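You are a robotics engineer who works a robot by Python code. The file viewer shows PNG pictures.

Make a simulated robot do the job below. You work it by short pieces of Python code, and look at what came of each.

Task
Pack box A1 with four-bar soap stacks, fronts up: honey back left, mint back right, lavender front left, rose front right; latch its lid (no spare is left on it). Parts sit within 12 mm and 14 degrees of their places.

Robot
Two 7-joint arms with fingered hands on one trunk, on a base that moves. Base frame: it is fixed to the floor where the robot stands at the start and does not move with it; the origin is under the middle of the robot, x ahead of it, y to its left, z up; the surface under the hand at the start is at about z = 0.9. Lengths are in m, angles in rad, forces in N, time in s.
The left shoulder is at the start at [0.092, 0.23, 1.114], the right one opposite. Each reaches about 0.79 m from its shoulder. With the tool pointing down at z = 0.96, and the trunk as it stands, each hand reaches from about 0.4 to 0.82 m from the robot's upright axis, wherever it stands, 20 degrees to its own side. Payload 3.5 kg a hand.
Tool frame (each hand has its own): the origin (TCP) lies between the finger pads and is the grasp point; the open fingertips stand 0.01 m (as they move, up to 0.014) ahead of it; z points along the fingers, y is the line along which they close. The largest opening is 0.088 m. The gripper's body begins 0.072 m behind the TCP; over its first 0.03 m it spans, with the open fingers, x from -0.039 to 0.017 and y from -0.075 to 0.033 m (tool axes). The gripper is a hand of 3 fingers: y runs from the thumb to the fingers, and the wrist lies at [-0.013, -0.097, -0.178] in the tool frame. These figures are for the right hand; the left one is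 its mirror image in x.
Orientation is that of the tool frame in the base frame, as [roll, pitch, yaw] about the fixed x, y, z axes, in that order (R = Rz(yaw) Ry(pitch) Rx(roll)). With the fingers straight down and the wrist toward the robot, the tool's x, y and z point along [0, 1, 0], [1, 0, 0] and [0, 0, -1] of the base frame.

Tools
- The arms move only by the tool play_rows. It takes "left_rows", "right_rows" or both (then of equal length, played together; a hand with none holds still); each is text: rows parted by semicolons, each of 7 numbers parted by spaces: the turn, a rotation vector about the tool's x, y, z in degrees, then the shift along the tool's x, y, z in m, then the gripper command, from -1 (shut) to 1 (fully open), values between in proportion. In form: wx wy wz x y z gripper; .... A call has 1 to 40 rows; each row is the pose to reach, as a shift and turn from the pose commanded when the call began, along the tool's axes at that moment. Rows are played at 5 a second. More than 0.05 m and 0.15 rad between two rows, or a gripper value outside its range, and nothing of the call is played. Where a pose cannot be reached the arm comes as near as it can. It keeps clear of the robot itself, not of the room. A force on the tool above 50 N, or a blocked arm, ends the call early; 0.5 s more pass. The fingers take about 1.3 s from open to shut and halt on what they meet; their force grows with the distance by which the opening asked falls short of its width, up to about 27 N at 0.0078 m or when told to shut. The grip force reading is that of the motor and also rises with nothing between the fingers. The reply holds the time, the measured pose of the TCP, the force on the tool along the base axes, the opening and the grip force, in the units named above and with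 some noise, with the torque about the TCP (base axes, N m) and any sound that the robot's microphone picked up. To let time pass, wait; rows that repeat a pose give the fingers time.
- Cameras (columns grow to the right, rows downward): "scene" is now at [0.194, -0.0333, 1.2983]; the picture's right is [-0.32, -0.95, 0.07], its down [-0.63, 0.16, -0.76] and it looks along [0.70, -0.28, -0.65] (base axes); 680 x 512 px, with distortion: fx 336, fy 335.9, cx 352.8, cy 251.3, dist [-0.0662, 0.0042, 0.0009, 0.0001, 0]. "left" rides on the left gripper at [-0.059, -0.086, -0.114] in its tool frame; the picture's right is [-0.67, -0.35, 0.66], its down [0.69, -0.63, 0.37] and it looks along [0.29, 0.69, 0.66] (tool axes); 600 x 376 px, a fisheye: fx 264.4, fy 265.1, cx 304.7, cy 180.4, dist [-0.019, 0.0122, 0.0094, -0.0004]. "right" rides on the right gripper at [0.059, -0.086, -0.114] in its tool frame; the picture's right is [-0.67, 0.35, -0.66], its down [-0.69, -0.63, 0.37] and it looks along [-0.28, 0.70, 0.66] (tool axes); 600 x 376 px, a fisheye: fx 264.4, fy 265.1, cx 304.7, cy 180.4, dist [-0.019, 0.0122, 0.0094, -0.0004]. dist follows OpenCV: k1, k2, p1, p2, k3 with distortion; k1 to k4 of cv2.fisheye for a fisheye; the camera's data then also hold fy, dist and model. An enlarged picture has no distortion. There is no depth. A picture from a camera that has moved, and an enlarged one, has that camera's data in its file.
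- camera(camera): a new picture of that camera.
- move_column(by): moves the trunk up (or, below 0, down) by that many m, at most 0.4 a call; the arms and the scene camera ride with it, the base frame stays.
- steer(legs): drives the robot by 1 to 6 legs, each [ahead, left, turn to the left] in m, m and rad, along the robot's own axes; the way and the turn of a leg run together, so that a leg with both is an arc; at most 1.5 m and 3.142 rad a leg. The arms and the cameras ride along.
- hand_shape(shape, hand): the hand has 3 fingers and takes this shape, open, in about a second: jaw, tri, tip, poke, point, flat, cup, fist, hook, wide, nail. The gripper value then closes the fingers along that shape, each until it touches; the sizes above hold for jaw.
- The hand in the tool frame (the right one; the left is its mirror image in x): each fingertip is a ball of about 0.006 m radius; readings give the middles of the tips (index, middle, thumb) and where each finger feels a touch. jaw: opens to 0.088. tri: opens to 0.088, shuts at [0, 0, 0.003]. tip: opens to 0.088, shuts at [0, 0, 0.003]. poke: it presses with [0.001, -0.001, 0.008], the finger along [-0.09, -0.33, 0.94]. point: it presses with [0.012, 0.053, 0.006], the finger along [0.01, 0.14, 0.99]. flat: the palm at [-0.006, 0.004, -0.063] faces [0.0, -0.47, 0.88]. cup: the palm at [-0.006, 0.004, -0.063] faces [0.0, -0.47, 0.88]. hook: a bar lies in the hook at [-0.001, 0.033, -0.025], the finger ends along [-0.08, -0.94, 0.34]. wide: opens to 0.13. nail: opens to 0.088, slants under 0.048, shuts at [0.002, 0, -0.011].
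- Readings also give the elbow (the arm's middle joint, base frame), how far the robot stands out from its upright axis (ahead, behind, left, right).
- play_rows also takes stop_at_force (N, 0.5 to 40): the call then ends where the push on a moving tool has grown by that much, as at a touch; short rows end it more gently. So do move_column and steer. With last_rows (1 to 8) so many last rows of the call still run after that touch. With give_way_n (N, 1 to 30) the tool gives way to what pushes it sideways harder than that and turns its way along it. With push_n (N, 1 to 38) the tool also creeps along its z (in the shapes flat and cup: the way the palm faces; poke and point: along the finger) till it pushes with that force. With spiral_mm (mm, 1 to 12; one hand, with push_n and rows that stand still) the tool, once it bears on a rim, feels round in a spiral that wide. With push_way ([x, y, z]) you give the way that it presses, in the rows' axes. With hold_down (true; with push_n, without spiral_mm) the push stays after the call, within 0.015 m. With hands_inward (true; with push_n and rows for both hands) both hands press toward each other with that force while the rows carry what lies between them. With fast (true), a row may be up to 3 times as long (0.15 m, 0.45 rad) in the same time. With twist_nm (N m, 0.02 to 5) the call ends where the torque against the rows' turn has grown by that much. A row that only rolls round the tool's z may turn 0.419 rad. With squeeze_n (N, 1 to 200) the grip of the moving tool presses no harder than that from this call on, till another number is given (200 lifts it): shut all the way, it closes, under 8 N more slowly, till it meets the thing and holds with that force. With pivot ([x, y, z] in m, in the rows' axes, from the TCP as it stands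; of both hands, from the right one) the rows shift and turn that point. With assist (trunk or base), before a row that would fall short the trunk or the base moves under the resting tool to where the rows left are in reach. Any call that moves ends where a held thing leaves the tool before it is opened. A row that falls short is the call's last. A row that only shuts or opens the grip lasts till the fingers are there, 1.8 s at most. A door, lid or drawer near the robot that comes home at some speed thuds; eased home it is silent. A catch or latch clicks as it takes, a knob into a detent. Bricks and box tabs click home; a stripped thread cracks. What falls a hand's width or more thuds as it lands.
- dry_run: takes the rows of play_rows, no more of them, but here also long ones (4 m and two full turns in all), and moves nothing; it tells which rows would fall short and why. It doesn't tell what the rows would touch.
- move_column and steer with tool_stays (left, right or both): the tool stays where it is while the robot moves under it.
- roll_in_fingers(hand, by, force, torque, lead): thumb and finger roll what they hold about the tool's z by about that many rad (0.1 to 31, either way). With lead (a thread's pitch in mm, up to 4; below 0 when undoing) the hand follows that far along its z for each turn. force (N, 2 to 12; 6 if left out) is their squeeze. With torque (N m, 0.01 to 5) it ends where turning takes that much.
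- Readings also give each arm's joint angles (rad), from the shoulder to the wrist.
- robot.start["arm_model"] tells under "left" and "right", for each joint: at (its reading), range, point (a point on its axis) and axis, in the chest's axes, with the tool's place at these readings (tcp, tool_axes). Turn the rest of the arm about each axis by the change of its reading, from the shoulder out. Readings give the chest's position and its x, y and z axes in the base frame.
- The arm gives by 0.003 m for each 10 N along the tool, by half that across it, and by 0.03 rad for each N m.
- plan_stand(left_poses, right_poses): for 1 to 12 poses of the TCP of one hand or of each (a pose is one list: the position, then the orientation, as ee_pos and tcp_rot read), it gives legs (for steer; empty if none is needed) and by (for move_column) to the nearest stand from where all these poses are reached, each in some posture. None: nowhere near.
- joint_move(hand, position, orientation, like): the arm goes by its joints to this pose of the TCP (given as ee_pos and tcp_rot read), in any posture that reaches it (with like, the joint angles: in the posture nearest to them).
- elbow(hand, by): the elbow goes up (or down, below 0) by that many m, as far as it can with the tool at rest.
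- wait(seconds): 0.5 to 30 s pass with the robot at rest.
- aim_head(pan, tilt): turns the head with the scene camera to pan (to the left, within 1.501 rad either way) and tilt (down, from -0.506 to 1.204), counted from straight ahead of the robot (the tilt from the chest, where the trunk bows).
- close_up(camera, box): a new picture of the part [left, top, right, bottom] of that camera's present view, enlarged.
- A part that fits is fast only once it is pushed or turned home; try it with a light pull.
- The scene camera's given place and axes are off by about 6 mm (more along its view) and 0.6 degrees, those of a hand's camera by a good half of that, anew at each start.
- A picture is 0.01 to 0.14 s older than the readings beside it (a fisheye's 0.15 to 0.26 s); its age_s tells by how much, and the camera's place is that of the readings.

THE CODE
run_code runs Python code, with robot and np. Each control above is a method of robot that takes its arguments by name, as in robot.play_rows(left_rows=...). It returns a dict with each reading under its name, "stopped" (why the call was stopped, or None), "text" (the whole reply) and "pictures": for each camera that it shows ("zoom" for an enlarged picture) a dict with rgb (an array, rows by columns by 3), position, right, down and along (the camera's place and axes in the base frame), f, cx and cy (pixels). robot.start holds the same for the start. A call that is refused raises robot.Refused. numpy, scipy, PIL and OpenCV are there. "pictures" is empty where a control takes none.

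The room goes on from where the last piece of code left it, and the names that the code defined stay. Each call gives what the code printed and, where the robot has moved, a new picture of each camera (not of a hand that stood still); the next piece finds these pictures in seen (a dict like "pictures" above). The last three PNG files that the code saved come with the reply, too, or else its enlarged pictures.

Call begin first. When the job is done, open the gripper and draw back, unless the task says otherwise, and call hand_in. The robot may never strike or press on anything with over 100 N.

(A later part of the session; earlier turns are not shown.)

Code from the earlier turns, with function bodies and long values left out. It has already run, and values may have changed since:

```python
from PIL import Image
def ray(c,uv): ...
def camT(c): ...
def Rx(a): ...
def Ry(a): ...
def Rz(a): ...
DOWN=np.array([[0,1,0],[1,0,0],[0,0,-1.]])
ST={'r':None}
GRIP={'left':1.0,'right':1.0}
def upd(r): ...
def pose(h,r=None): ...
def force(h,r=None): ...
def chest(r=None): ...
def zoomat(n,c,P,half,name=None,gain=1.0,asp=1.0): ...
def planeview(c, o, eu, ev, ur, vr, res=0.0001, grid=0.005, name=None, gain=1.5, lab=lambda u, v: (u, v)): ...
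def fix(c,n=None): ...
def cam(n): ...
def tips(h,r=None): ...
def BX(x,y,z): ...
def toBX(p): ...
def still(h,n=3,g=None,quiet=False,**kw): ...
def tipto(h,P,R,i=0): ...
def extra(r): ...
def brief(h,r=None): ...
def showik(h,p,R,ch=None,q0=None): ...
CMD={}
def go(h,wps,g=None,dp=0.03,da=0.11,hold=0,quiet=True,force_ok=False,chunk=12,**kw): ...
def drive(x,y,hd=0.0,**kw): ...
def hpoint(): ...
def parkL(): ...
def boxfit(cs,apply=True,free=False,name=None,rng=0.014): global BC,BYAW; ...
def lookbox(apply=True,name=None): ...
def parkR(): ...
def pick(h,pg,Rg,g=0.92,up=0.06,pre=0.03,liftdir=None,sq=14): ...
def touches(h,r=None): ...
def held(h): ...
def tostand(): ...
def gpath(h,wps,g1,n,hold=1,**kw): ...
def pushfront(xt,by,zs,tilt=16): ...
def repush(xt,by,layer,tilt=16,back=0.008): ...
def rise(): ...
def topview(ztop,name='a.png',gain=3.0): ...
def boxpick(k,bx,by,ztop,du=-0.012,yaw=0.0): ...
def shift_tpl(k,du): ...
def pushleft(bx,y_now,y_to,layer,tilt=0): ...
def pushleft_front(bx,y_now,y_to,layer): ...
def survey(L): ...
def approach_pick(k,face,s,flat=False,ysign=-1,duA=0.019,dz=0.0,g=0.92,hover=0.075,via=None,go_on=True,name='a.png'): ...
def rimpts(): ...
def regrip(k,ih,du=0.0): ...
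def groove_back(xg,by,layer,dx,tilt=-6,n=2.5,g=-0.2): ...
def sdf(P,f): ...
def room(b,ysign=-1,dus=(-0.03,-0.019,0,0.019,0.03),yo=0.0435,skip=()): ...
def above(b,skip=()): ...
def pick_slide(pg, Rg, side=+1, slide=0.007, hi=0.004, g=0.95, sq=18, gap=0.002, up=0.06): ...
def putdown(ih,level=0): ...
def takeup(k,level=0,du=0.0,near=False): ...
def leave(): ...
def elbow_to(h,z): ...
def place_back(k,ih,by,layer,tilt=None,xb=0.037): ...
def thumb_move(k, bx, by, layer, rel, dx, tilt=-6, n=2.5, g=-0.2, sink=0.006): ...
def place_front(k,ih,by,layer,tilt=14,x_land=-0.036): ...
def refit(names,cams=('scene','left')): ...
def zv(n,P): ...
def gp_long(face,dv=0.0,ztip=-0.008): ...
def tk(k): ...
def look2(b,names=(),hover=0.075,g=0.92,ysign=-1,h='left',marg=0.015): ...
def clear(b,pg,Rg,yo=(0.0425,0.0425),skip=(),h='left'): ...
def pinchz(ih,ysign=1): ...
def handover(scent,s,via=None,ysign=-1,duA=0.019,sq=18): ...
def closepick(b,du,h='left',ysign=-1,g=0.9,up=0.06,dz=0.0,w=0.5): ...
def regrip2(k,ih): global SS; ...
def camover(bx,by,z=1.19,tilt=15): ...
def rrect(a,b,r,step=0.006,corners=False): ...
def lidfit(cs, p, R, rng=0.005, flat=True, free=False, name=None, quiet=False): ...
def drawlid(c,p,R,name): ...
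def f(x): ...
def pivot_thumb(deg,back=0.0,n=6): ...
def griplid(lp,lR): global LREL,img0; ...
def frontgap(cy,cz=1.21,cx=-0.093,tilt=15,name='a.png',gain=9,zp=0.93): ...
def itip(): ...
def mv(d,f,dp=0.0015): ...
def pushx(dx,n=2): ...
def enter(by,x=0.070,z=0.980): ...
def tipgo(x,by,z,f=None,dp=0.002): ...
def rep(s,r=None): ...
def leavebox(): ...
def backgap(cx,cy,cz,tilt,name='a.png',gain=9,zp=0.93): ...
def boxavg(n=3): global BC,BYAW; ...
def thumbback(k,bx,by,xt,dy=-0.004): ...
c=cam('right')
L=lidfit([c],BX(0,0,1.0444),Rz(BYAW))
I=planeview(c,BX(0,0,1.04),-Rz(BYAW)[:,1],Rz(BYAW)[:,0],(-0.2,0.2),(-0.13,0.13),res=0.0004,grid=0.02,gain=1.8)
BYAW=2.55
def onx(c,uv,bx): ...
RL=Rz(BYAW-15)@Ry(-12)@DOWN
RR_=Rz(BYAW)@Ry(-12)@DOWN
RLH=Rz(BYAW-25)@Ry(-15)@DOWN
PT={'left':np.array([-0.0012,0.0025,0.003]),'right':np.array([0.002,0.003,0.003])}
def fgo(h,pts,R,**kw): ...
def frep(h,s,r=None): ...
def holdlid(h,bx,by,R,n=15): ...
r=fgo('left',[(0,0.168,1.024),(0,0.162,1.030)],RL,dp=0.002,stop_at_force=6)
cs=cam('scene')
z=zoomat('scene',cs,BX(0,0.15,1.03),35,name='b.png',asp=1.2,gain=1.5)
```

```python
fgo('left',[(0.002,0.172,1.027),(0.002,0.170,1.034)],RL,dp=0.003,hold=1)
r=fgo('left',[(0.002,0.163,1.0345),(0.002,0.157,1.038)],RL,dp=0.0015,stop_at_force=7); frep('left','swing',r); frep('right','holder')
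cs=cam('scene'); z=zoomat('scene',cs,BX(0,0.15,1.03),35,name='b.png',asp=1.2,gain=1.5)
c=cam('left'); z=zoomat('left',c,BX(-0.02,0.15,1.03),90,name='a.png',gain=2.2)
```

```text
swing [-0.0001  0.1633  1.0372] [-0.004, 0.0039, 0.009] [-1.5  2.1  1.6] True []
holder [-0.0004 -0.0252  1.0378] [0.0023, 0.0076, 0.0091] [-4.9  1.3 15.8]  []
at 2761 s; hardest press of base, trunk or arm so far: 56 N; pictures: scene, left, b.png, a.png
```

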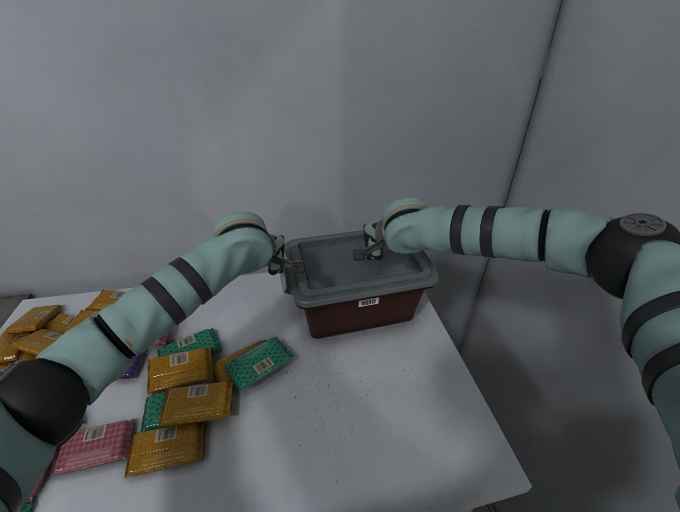

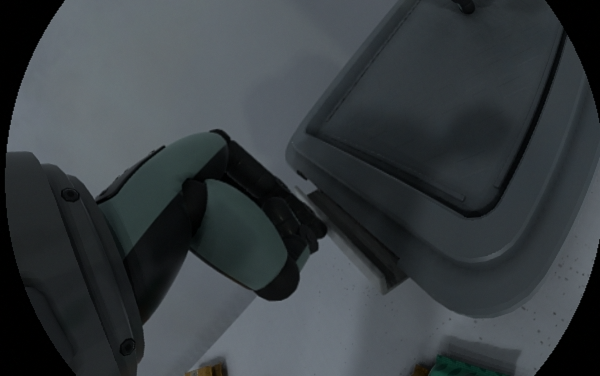

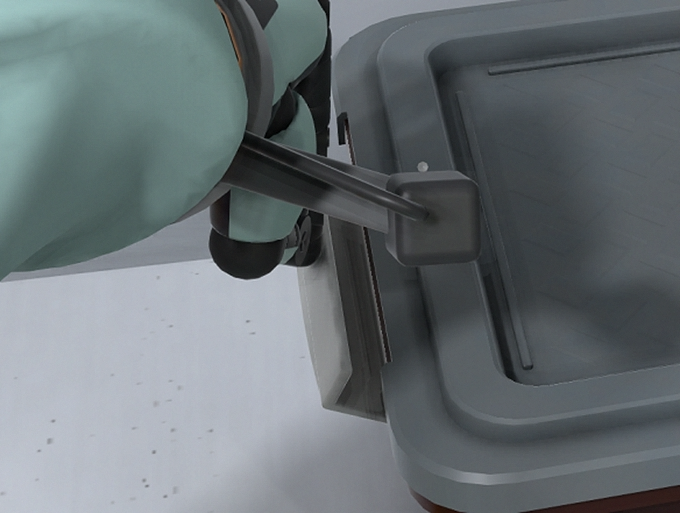

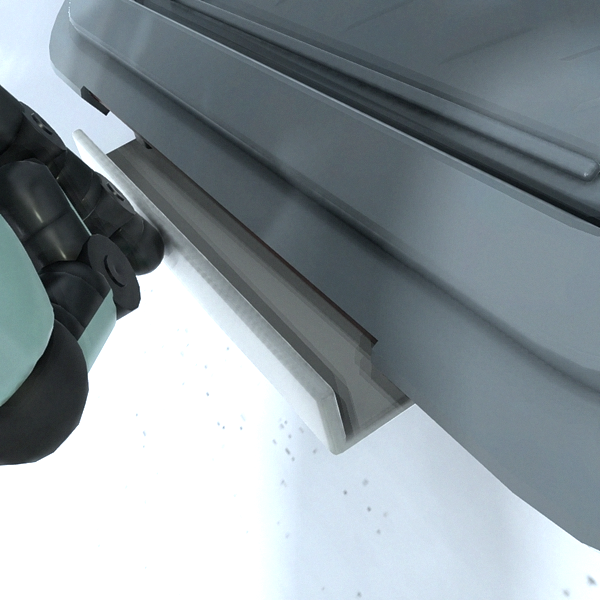

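```python
RLS=Rz(BYAW)@Rx(-35)@Rz(-15)@Ry(-12)@DOWN
fgo('left',[(0.002,0.175,1.04)],RL,dp=0.004); fgo('left',[(0.0,0.195,1.035)],RLS,dp=0.01,hold=1); brief('left')
r=fgo('left',[(0,0.186,1.008),(0,0.172,1.008)],RLS,dp=0.003,stop_at_force=2.5); frep('left','under',r)
r=fgo('left',[(0,0.169,1.014),(0,0.168,1.021),(0,0.166,1.027)],RLS,dp=0.002,stop_at_force=9); frep('left','lift',r); frep('right','holder')
cs=cam('scene'); z=zoomat('scene',cs,BX(0,0.15,1.03),35,name='b.png',asp=1.2,gain=1.5)
c=cam('left'); z=zoomat('left',c,BX(-0.02,0.15,1.03),90,name='a.png',gain=2.2)
```

```text
left p [ 0.4144 -0.6285  1.0356] z [ 0.23 -0.59 -0.77] y [ 0.95 -0.05  0.32] F [-0.2 -0.2 -0.5] open 0.0 gf 0.1 q [ 0.97  0.5  -0.66  1.3   0.96 -0.75  1.03] elb [ 0.05 -0.34  1.1 ] 
under [-0.0009  0.1691  1.0067] None [-0.1 -0.3 -0.1] False []
lift [-0.0013  0.1624  1.0257] [-0.0072, 0.0035, -0.0002] [0.4 0.8 0.2] False []
holder [-0.0008 -0.0257  1.0404] [0.004, 0.0069, 0.0093] [-3.2  0.7 16. ]  []
at 2771 s; hardest press of base, trunk or arm so far: 56 N; pictures: scene, left, b.png, a.png
```

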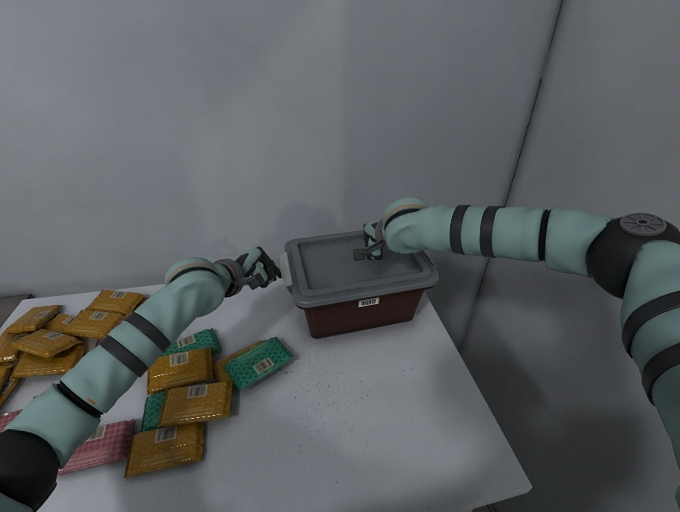

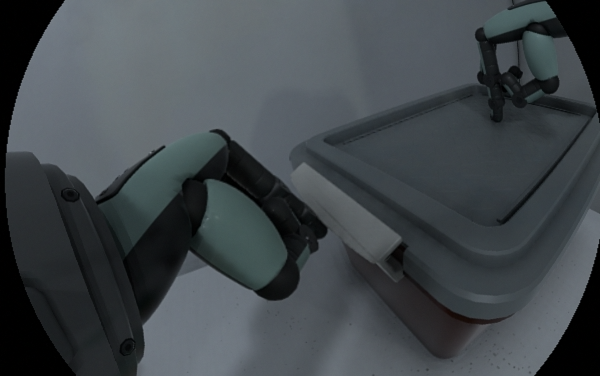

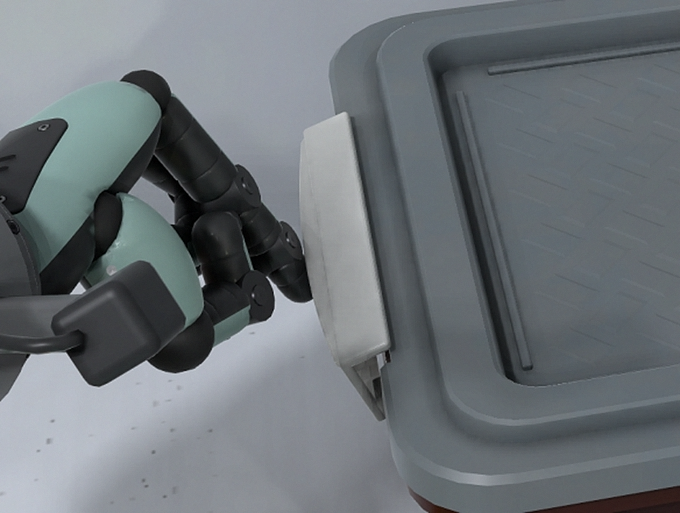

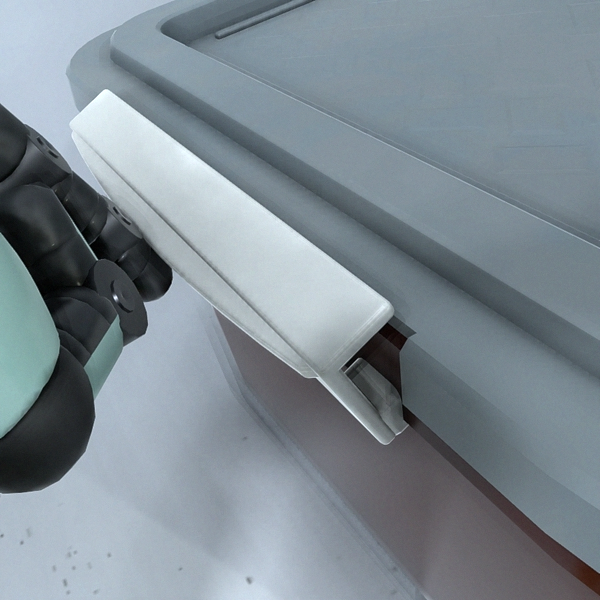

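```python
r=fgo('left',[(0,0.162,1.032),(0,0.157,1.035),(0,0.151,1.036)],RLS,dp=0.0015,stop_at_force=12); frep('left','press',r); frep('right','holder'); extra(r)
cs=cam('scene'); z=zoomat('scene',cs,BX(0,0.15,1.03),35,name='b.png',asp=1.2,gain=1.5)
c=cam('left'); z=zoomat('left',c,BX(-0.02,0.15,1.03),90,name='a.png',gain=2.2)
```

```text
press [-0.0008  0.1576  1.0322] [-0.0061, 0.0023, -0.0004] [-0.6  3.7 -2.4] True ['heard: click']
holder [-0.0006 -0.0257  1.0404] [0.0035, 0.0072, 0.0094] [-2.2 -0.6 16.4]  ['heard: click']
  > left_touch: [[-0.0061, 0.0023, -0.0004], -, -]
  > right_touch: [[0.0035, 0.0072, 0.0094], -, -]
  > heard: click
at 2774 s; hardest press of base, trunk or arm so far: 56 N; pictures: scene, left, b.png, a.png
```

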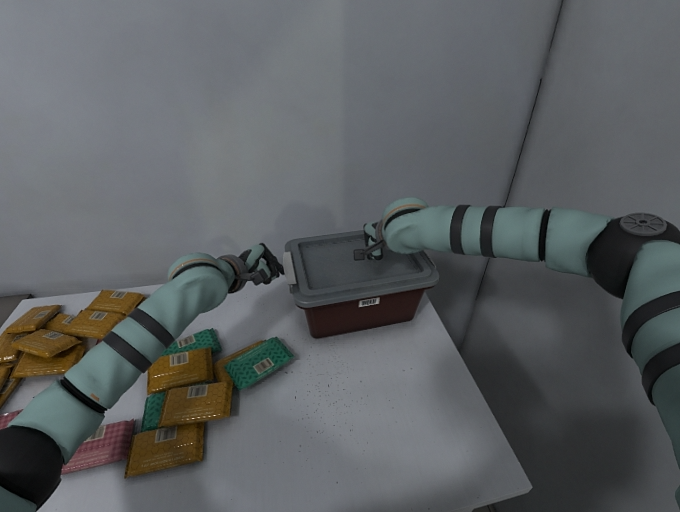

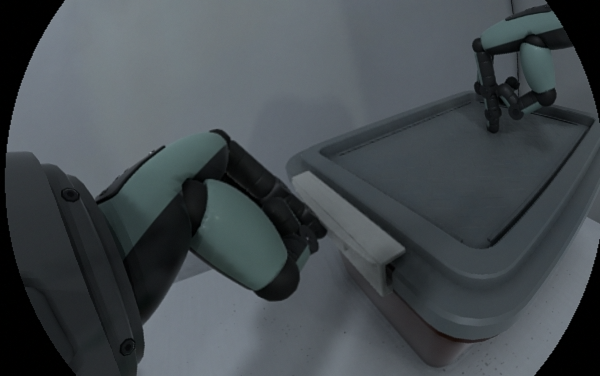

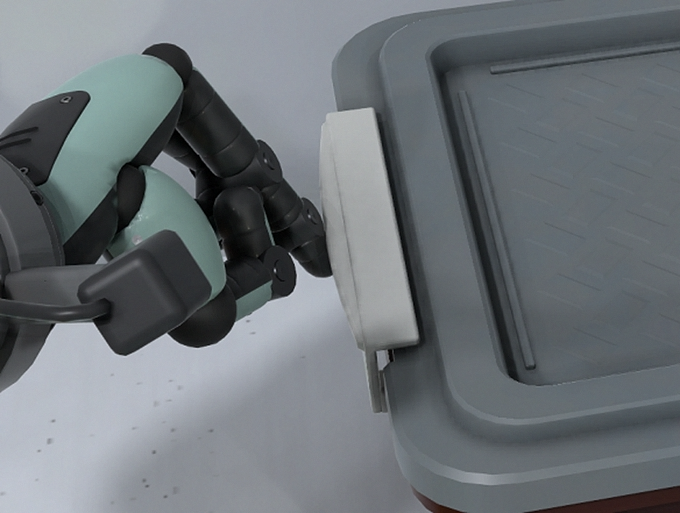

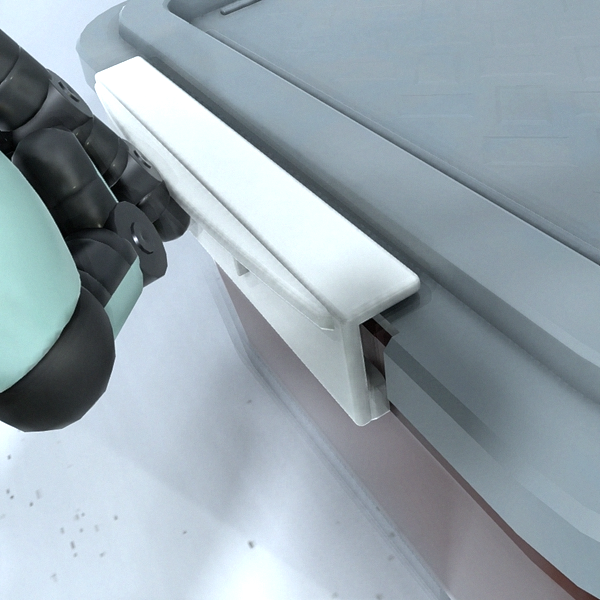

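```python
fgo('left',[(0,0.172,1.030),(0,0.195,1.035)],RLS,dp=0.005); fgo('left',[(0,0.20,1.10)],RL,dp=0.02)
CMD.pop('right',None); p,R=pose('right'); go('right',[(p+[0,0,0.01],R),(p+[0,0,0.07],R)],dp=0.01)
RRS=Rz(BYAW)@Rx(35)@Ry(-12)@DOWN
fgo('right',[(0,-0.20,1.11)],RR_); fgo('right',[(0,-0.205,1.05)],RRS,dp=0.015,hold=2); brief('right')
c=cam('right'); z=zoomat('right',c,BX(-0.02,-0.15,1.03),100,name='a.png',gain=2.2)
elbow_to('left',1.24); holdlid('left',-0.01,0.04,RLH); brief('left')
```

```text
right p [ 0.4324 -1.0333  1.0501] z [ 0.18  0.57 -0.8 ] y [ 0.98 -0.07  0.17] F [-0.3  0.2  0. ] open 0.0001 gf 0.1 q [ 1.13  1.04 -1.02  0.84  2.41 -0.77  0.03] elb [ 0.02 -1.11  1.21] 
holder touch [-0.0123  0.0424  1.0397] [-0.0041, 0.0022, 0.0085] [-0.9  0.7  2.1] True []
holding [-0.0138  0.044   1.0398] [-0.0044, 0.0031, 0.0089] [ 0.9 -0.3 14.1] False []
left p [ 0.408  -0.7815  1.0424] z [ 0.24 -0.11 -0.96] y [ 0.89 -0.37  0.27] F [ 1.  -0.2 14.1] open 0.0 gf 0.0 q [ 1.52  0.17 -1.24  0.86  1.02 -0.93  1.12] elb [ 0.1  -0.49  1.21]
at 2793 s; hardest press of base, trunk or arm so far: 56 N; pictures: scene, right, left, a.png
```

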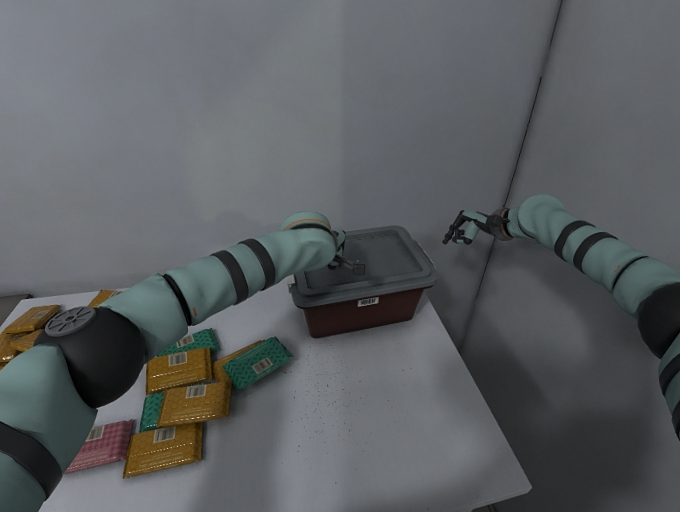

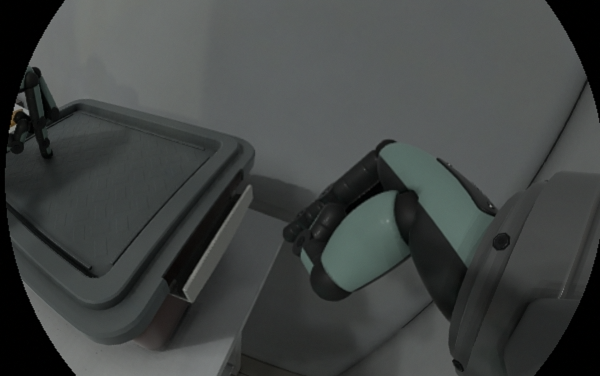

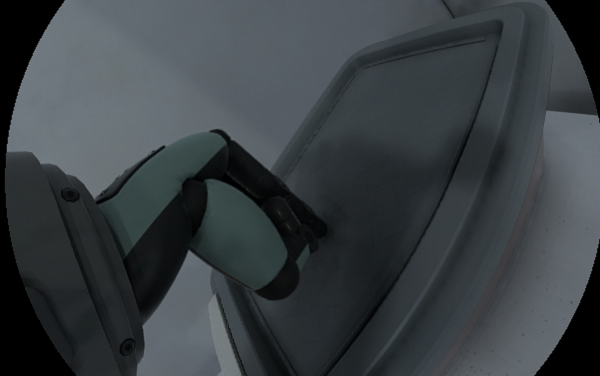

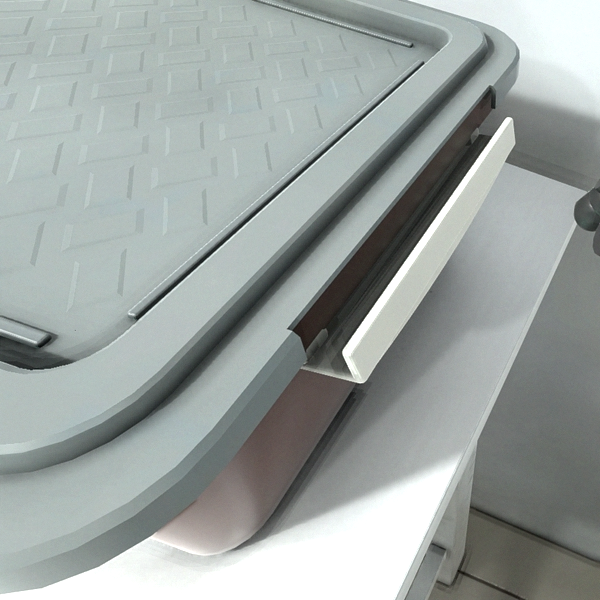

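```python
r=fgo('right',[(0,-0.190,1.004),(0,-0.169,1.004)],RRS,dp=0.003,stop_at_force=2.5); frep('right','under',r)
r=fgo('right',[(0,-0.167,1.013),(0,-0.166,1.021),(0,-0.164,1.027)],RRS,dp=0.002,stop_at_force=9); frep('right','lift',r); frep('left','holder')
c=cam('right'); z=zoomat('right',c,BX(-0.02,-0.15,1.03),100,name='a.png',gain=2.2)
```

```text
under [-0.0029 -0.1672  1.0013] None [ 0.4 -1.5 -0.2] False []
lift [-0.0018 -0.1647  1.0262] None [-0.7  0.3 -0.1] False []
holder [-0.0129  0.045   1.0396] [-0.0044, 0.0031, 0.0092] [ 5.2 -1.1 15.4]  []
at 2802 s; hardest press of base, trunk or arm so far: 56 N; pictures: scene, right, a.png
```

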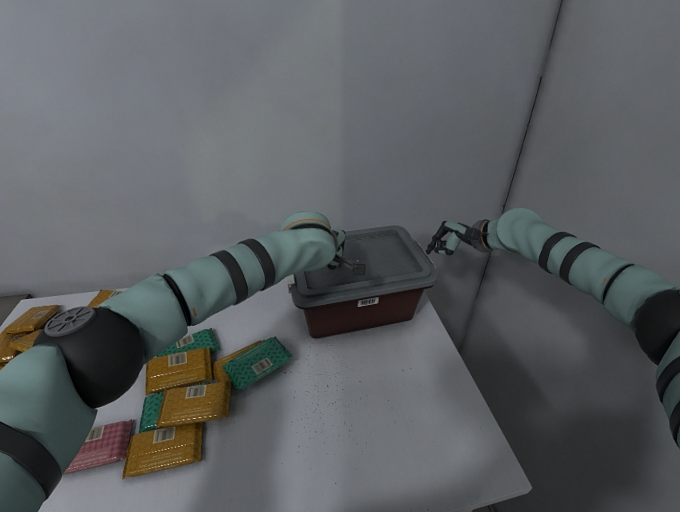

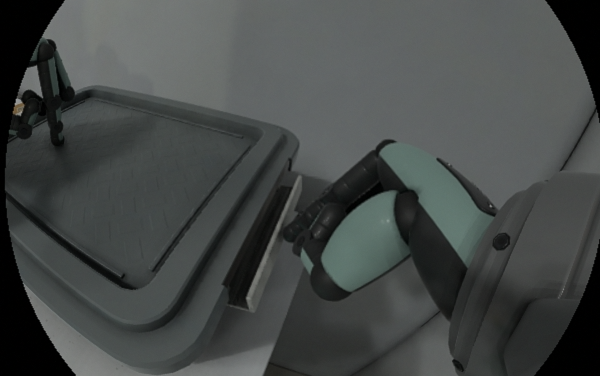

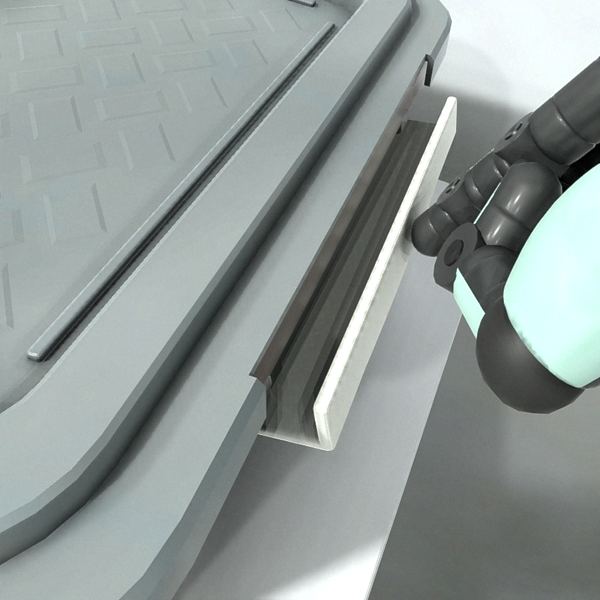

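```python
for nm,uv,bx in (('hook near',(317,407),-0.0545),('hook far',(452,97),0.0545),('corner near',(333,449),-0.0545),('root near',(259,433),-0.0545),('notch near',(250,375),-0.058),('notch far',(424,57),0.058)):
    print(nm,onx(z,uv,bx))
fgo('right',[(0,-0.175,1.024),(0,-0.175,1.003)],RRS,dp=0.004)
r=fgo('right',[(0,-0.161,1.003)],RRS,dp=0.002,stop_at_force=2.5); frep('right','under',r)
r=fgo('right',[(0,-0.160,1.013),(0,-0.160,1.021),(0,-0.159,1.027)],RRS,dp=0.002,stop_at_force=9); frep('right','lift',r); frep('left','holder')
c=cam('right'); z=zoomat('right',c,BX(-0.02,-0.15,1.03),100,name='a.png',gain=2.2)
```

```text
hook near [-0.0545 -0.1583  1.0289]
hook far [ 0.0545 -0.159   1.0287]
corner near [-0.0545 -0.1626  1.0156]
root near [-0.0545 -0.1473  1.0122]
notch near [-0.058  -0.1469  1.0389]
notch far [ 0.058  -0.1467  1.0382]
under [-0.0016 -0.1613  1.0019] [0.0077, 0.0026, -0.0022] [-1.3 -2.  -0.8] True []
lift [-0.0016 -0.1572  1.0254] None [-0.8  0.2 -0.5] False ['heard: click']
holder [-0.0124  0.0419  1.0397] [-0.0027, 0.007, 0.0088] [-1.5 -0.5 15.2]  ['heard: click']
at 2811 s; hardest press of base, trunk or arm so far: 56 N; pictures: scene, right, a.png
```

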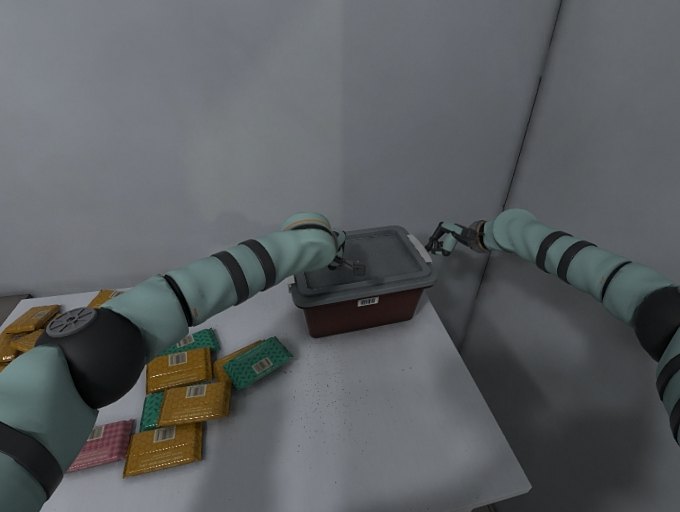

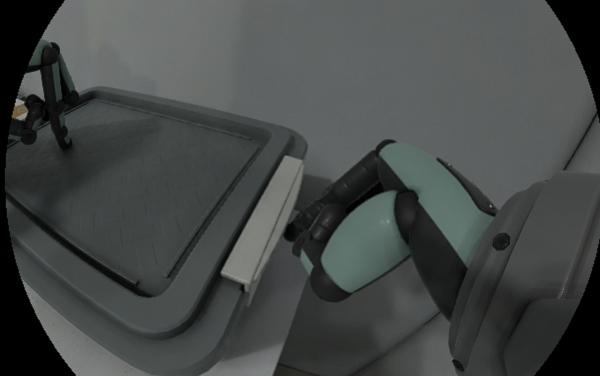

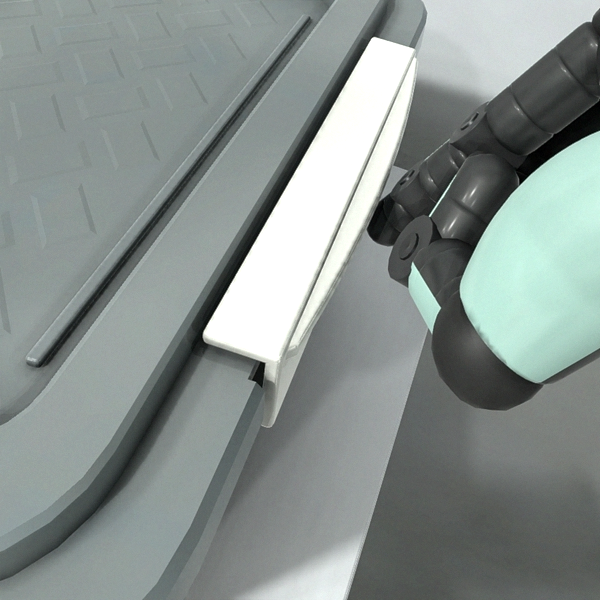

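```python
fgo('right',[(0,-0.175,1.024),(0,-0.205,1.04)],RRS,dp=0.005); fgo('right',[(0,-0.20,1.12)],RR_,dp=0.02)
CMD.pop('left',None); p,R=pose('left'); go('left',[(p+[0,0,0.01],R),(p+[0,0,0.08],R)],dp=0.01); parkL()
for h in ('left','right'):
    r=upd(robot.hand_shape(shape='jaw',hand=h)); CMD.pop(h,None); GRIP[h]=1.0
go('right',[(BX(-0.03,-0.14,1.17),Rz(BYAW)@Ry(12)@DOWN)],hold=3); c=cam('right')
L=lidfit([c],BX(0,0,1.0444),Rz(BYAW),flat=False); print(toBX(L[0]).round(4)); L=lidfit([c],BX(0,0,1.0444),Rz(BYAW)); print(toBX(L[0]).round(4))
I=planeview(c,np.r_[L[0][:2],1.041],-L[1][:,1],L[1][:,0],(-0.2,0.2),(-0.13,0.13),res=0.0004,grid=0.02,gain=1.8); I.save('a.png')
cs=cam('scene'); z=zoomat('scene',cs,BX(0,0,1.0),70,name='b.png',asp=1.4,gain=1.6)
```

```text
lid [ 0.4258 -0.8279  1.044 ] yaw 2.86 n [ 0.02  -0.007  1.   ] dims [0.0822 0.1184] pts x+- 34 34 y+- 22 20 med 0.18 mm
[ 0.0012 -0.0011  1.044 ]
lid [ 0.4257 -0.8275  1.0444] yaw 2.76 n [ 0. -0.  1.] dims [0.0822 0.1184] pts x+- 34 34 y+- 22 19 med 0.24 mm
[ 0.0012 -0.0008  1.0444]
at 2826 s; hardest press of base, trunk or arm so far: 56 N; pictures: scene, right, left, a.png, b.png
```

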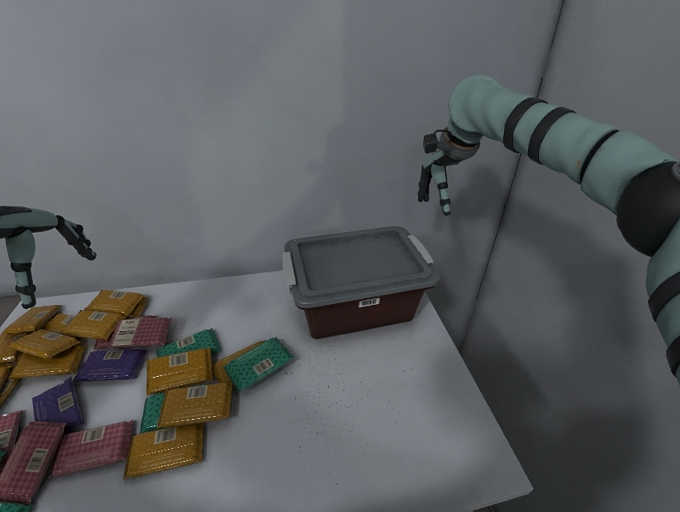

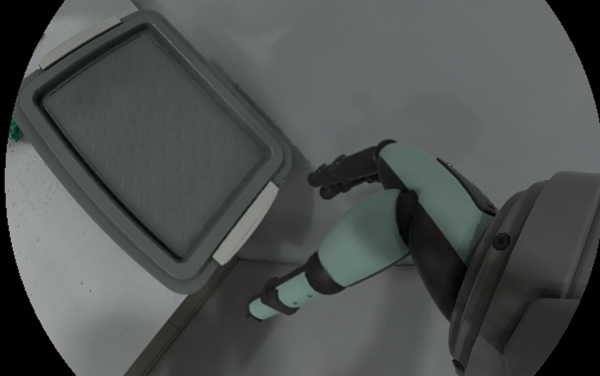

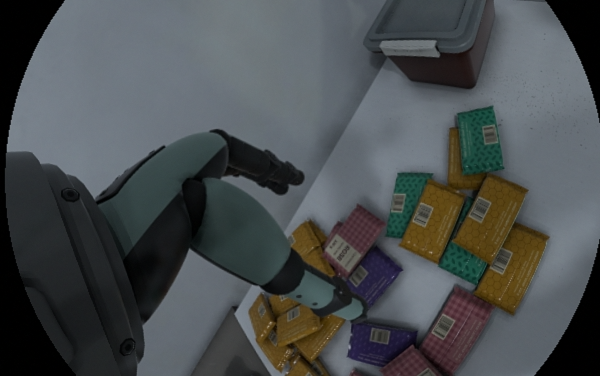

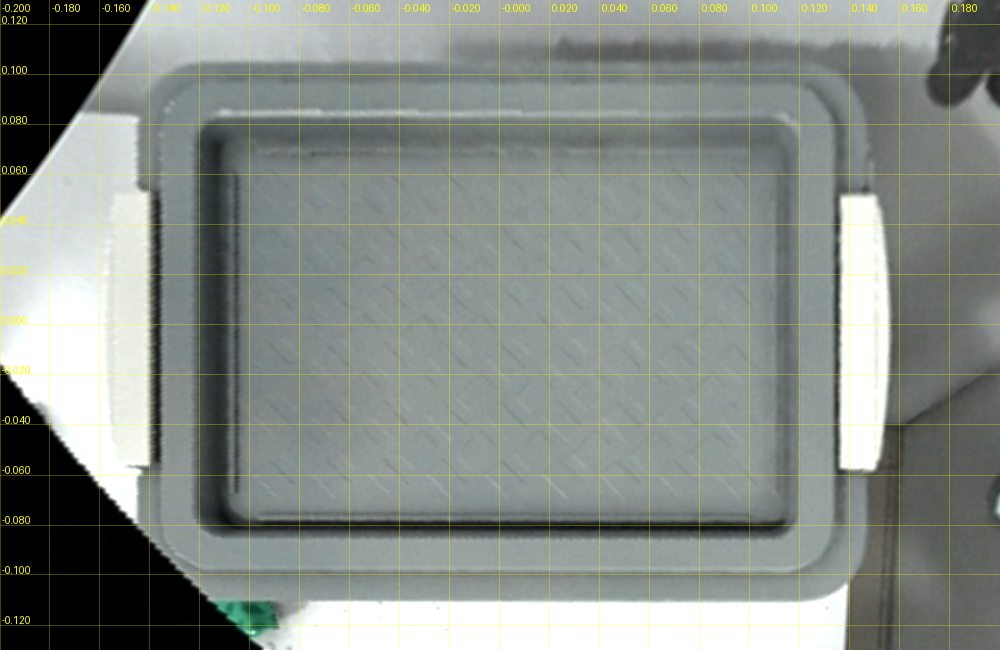

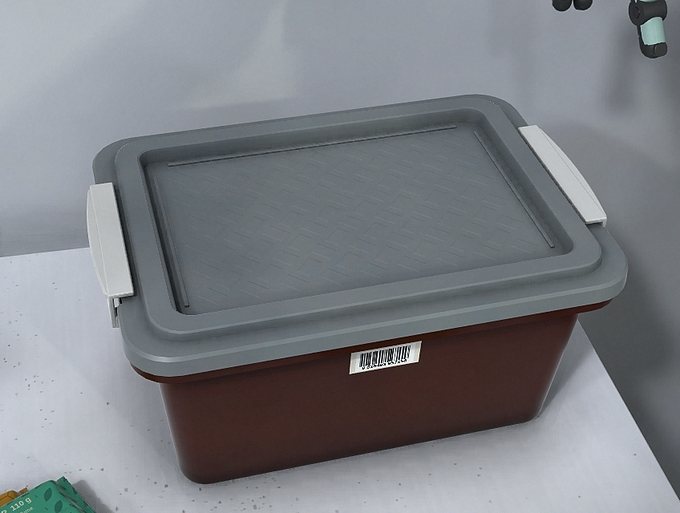

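```python
go('right',[(BX(-0.03,0.07,1.16),Rz(BYAW)@Ry(10)@DOWN)],hold=3); c=cam('right'); print(toBX(c['position']))
L=lidfit([c],L[0],L[1]); z=zoomat('right',c,BX(0,0.13,1.04),90)
I=planeview(z,np.r_[L[0][:2],1.041],-L[1][:,1],L[1][:,0],(-0.18,-0.09),(-0.075,0.075),res=0.0002,grid=0.01,gain=1.5); A=np.array(I)
go('right',[(BX(-0.03,-0.19,1.16),Rz(BYAW)@Ry(10)@DOWN)],hold=3); c=cam('right'); print(toBX(c['position']))
L=lidfit([c],L[0],L[1]); z=zoomat('right',c,BX(0,-0.13,1.04),90)
I=planeview(z,np.r_[L[0][:2],1.041],-L[1][:,1],L[1][:,0],(0.09,0.18),(-0.075,0.075),res=0.0002,grid=0.01,gain=1.5); B_=np.array(I)
n=min(len(A),len(B_)); Image.fromarray(np.concatenate([A[:n],B_[:n]],1)).save('a.png')
```

```text
[-0.0943  0.1325  1.295 ]
lid [ 0.4262 -0.8279  1.0444] yaw 2.91 n [ 0. -0.  1.] dims [0.0822 0.1184] pts x+- 13 25 y+- 22 14 med 0.40 mm
[-0.0957 -0.1278  1.2916]
lid [ 0.4275 -0.8238  1.0425] yaw 2.75 n [ 0. -0.  1.] dims [0.0822 0.1184] pts x+- 34 26 y+- 11 22 med 0.17 mm
at 2830 s; hardest press of base, trunk or arm so far: 56 N; pictures: scene, right, a.png
```

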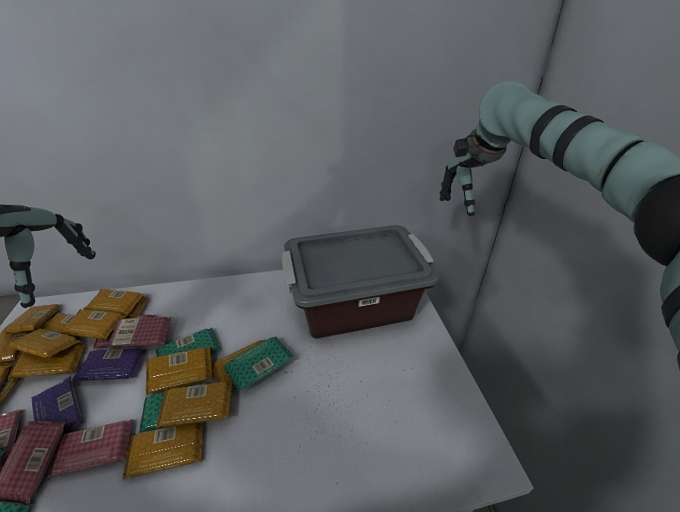

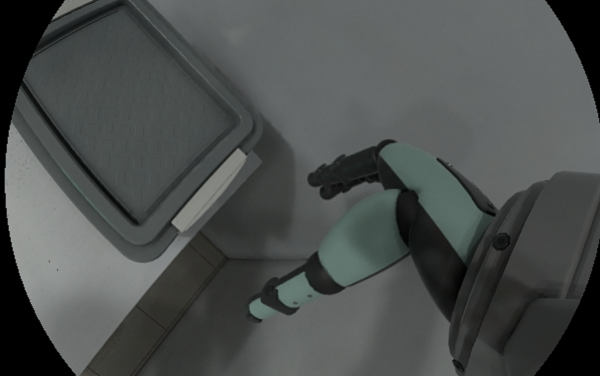

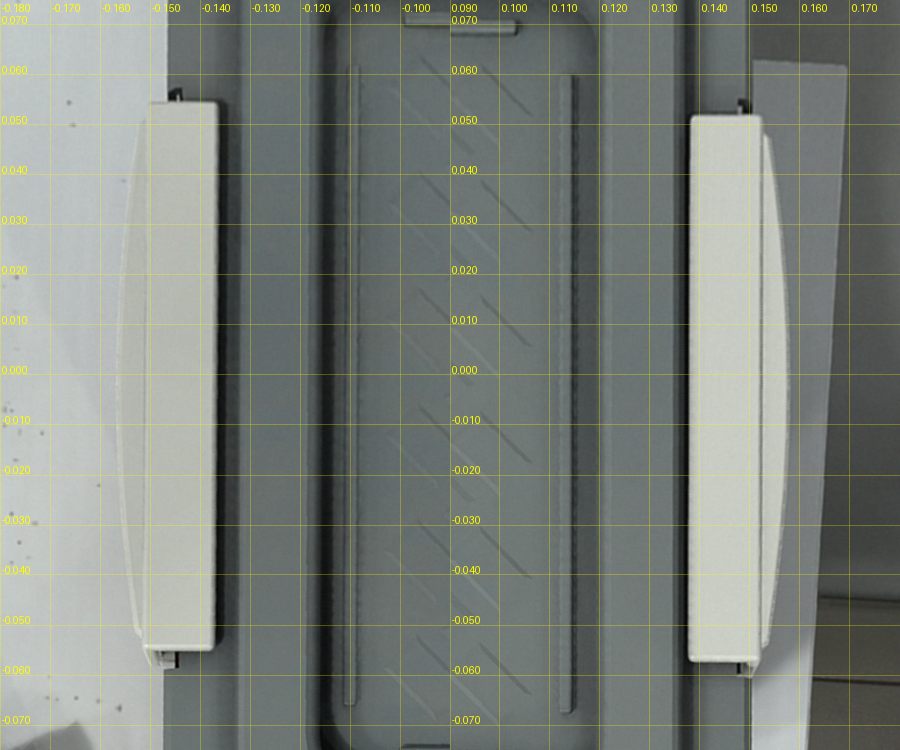

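```python
parkR(); drive(-0.45,-0.55); upd(robot.aim_head(pan=0.0,tilt=0.65))
brief('left'); brief('right')
cs=cam('scene'); c0=fix(camT(robot.start['pictures']['scene']),'scene')
A=np.array(planeview(c0,np.array([0,0,0.925]),np.array([0,-1.,0]),np.array([1.,0,0]),(0,1.0),(0,0.6),res=0.001,grid=0.1,gain=1.5))
B_=np.array(planeview(cs,np.array([0,0,0.925]),np.array([0,-1.,0]),np.array([1.,0,0]),(0,1.0),(0,0.6),res=0.001,grid=0.1,gain=1.5))
Image.fromarray(np.concatenate([A,B_],0)).save('a.png')
```

```text
base [-0.4543 -0.55   -0.0097] None [0.612, 0.258, 0.564, 0.502]
left p [ 0.0459 -0.2764  1.1984] z [ 0. -0. -1.] y [ 0.94 -0.34  0.  ] F [-0.6 -0.3  0. ] open 0.0824 gf 0.1 q [ 1.43  1.48 -0.97  1.88  1.98 -1.42  0.87] elb [-0.26 -0.06  1.31] 
right p [ 0.0945 -0.7722  1.2025] z [-0. -0. -1.] y [ 1.  0. -0.] F [0.7 0.3 0.7] open 0.0876 gf 0.0 q [ 1.97  1.25 -1.61  1.74  1.87 -1.33  1.33] elb [-0.22 -0.98  1.38]
at 2836 s; hardest press of base, trunk or arm so far: 56 N; pictures: scene, right, left, a.png
```

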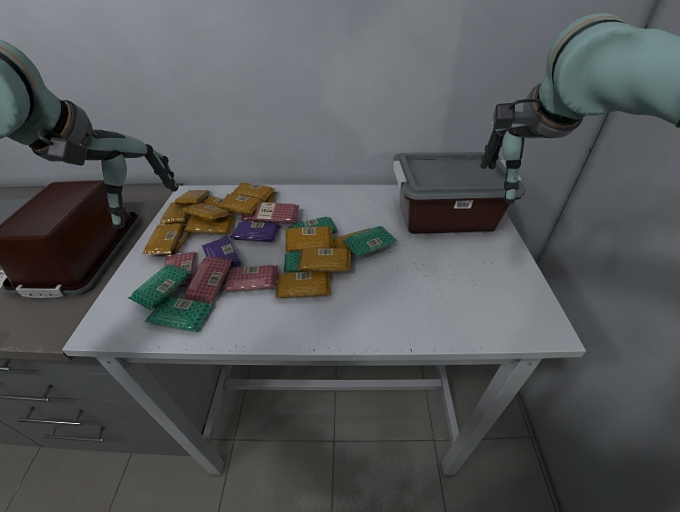

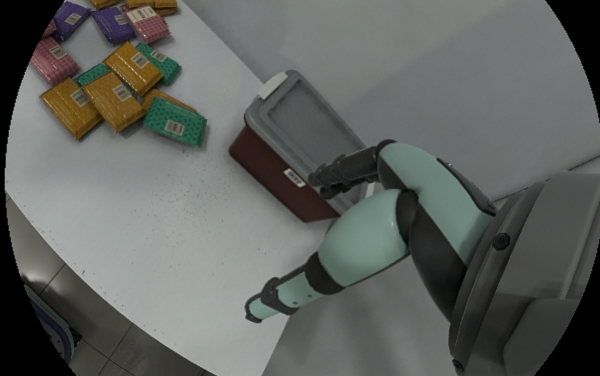

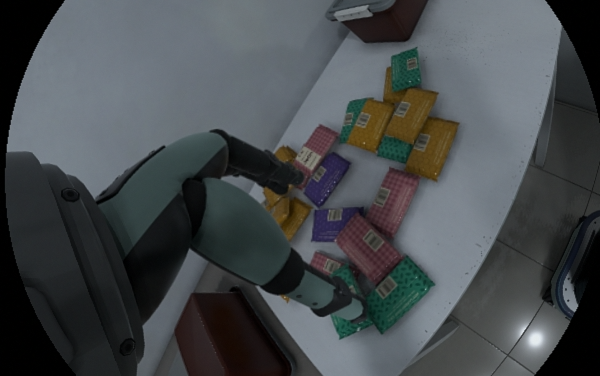

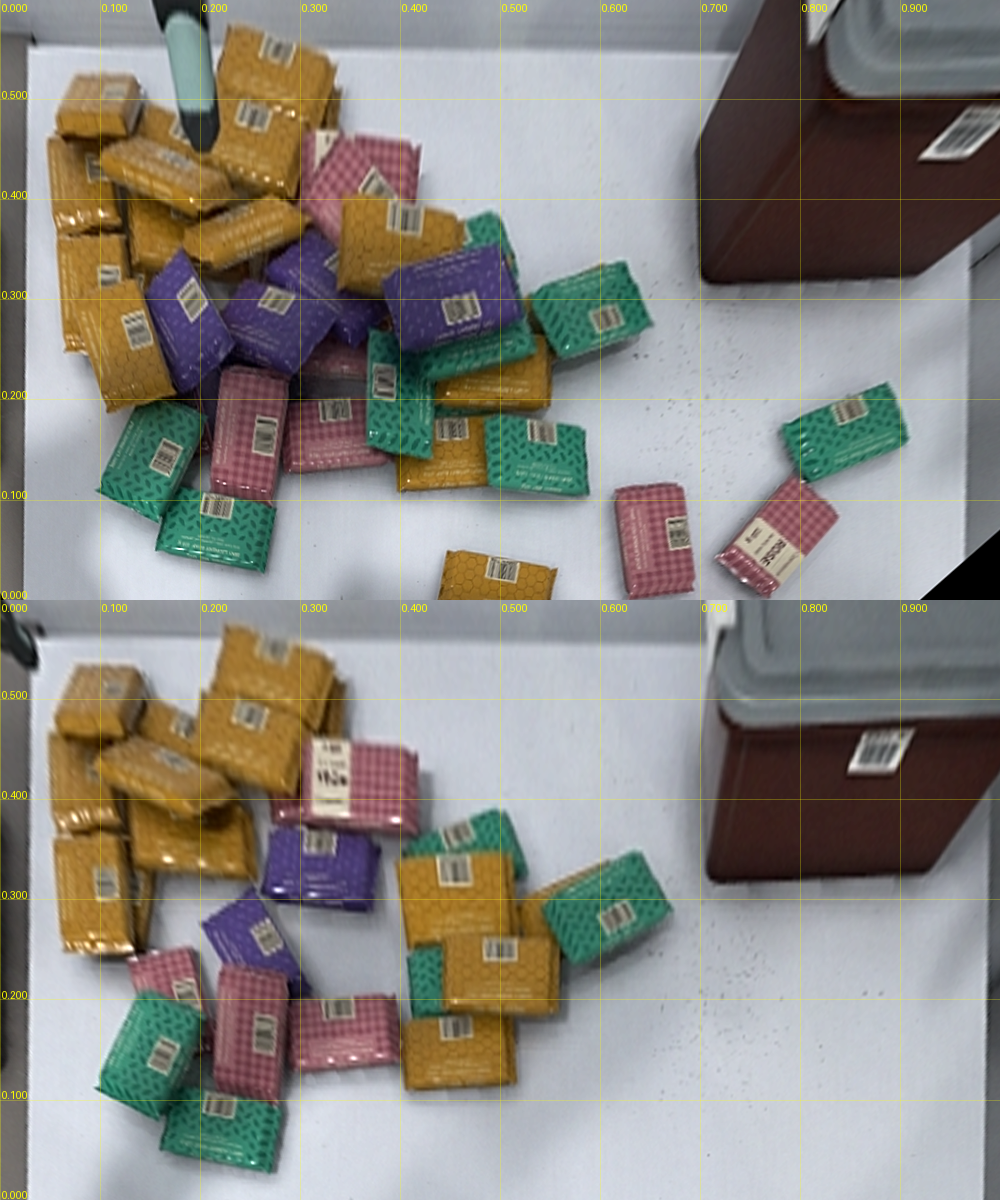

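Request:
hand_in()

```text
Handed in.
```

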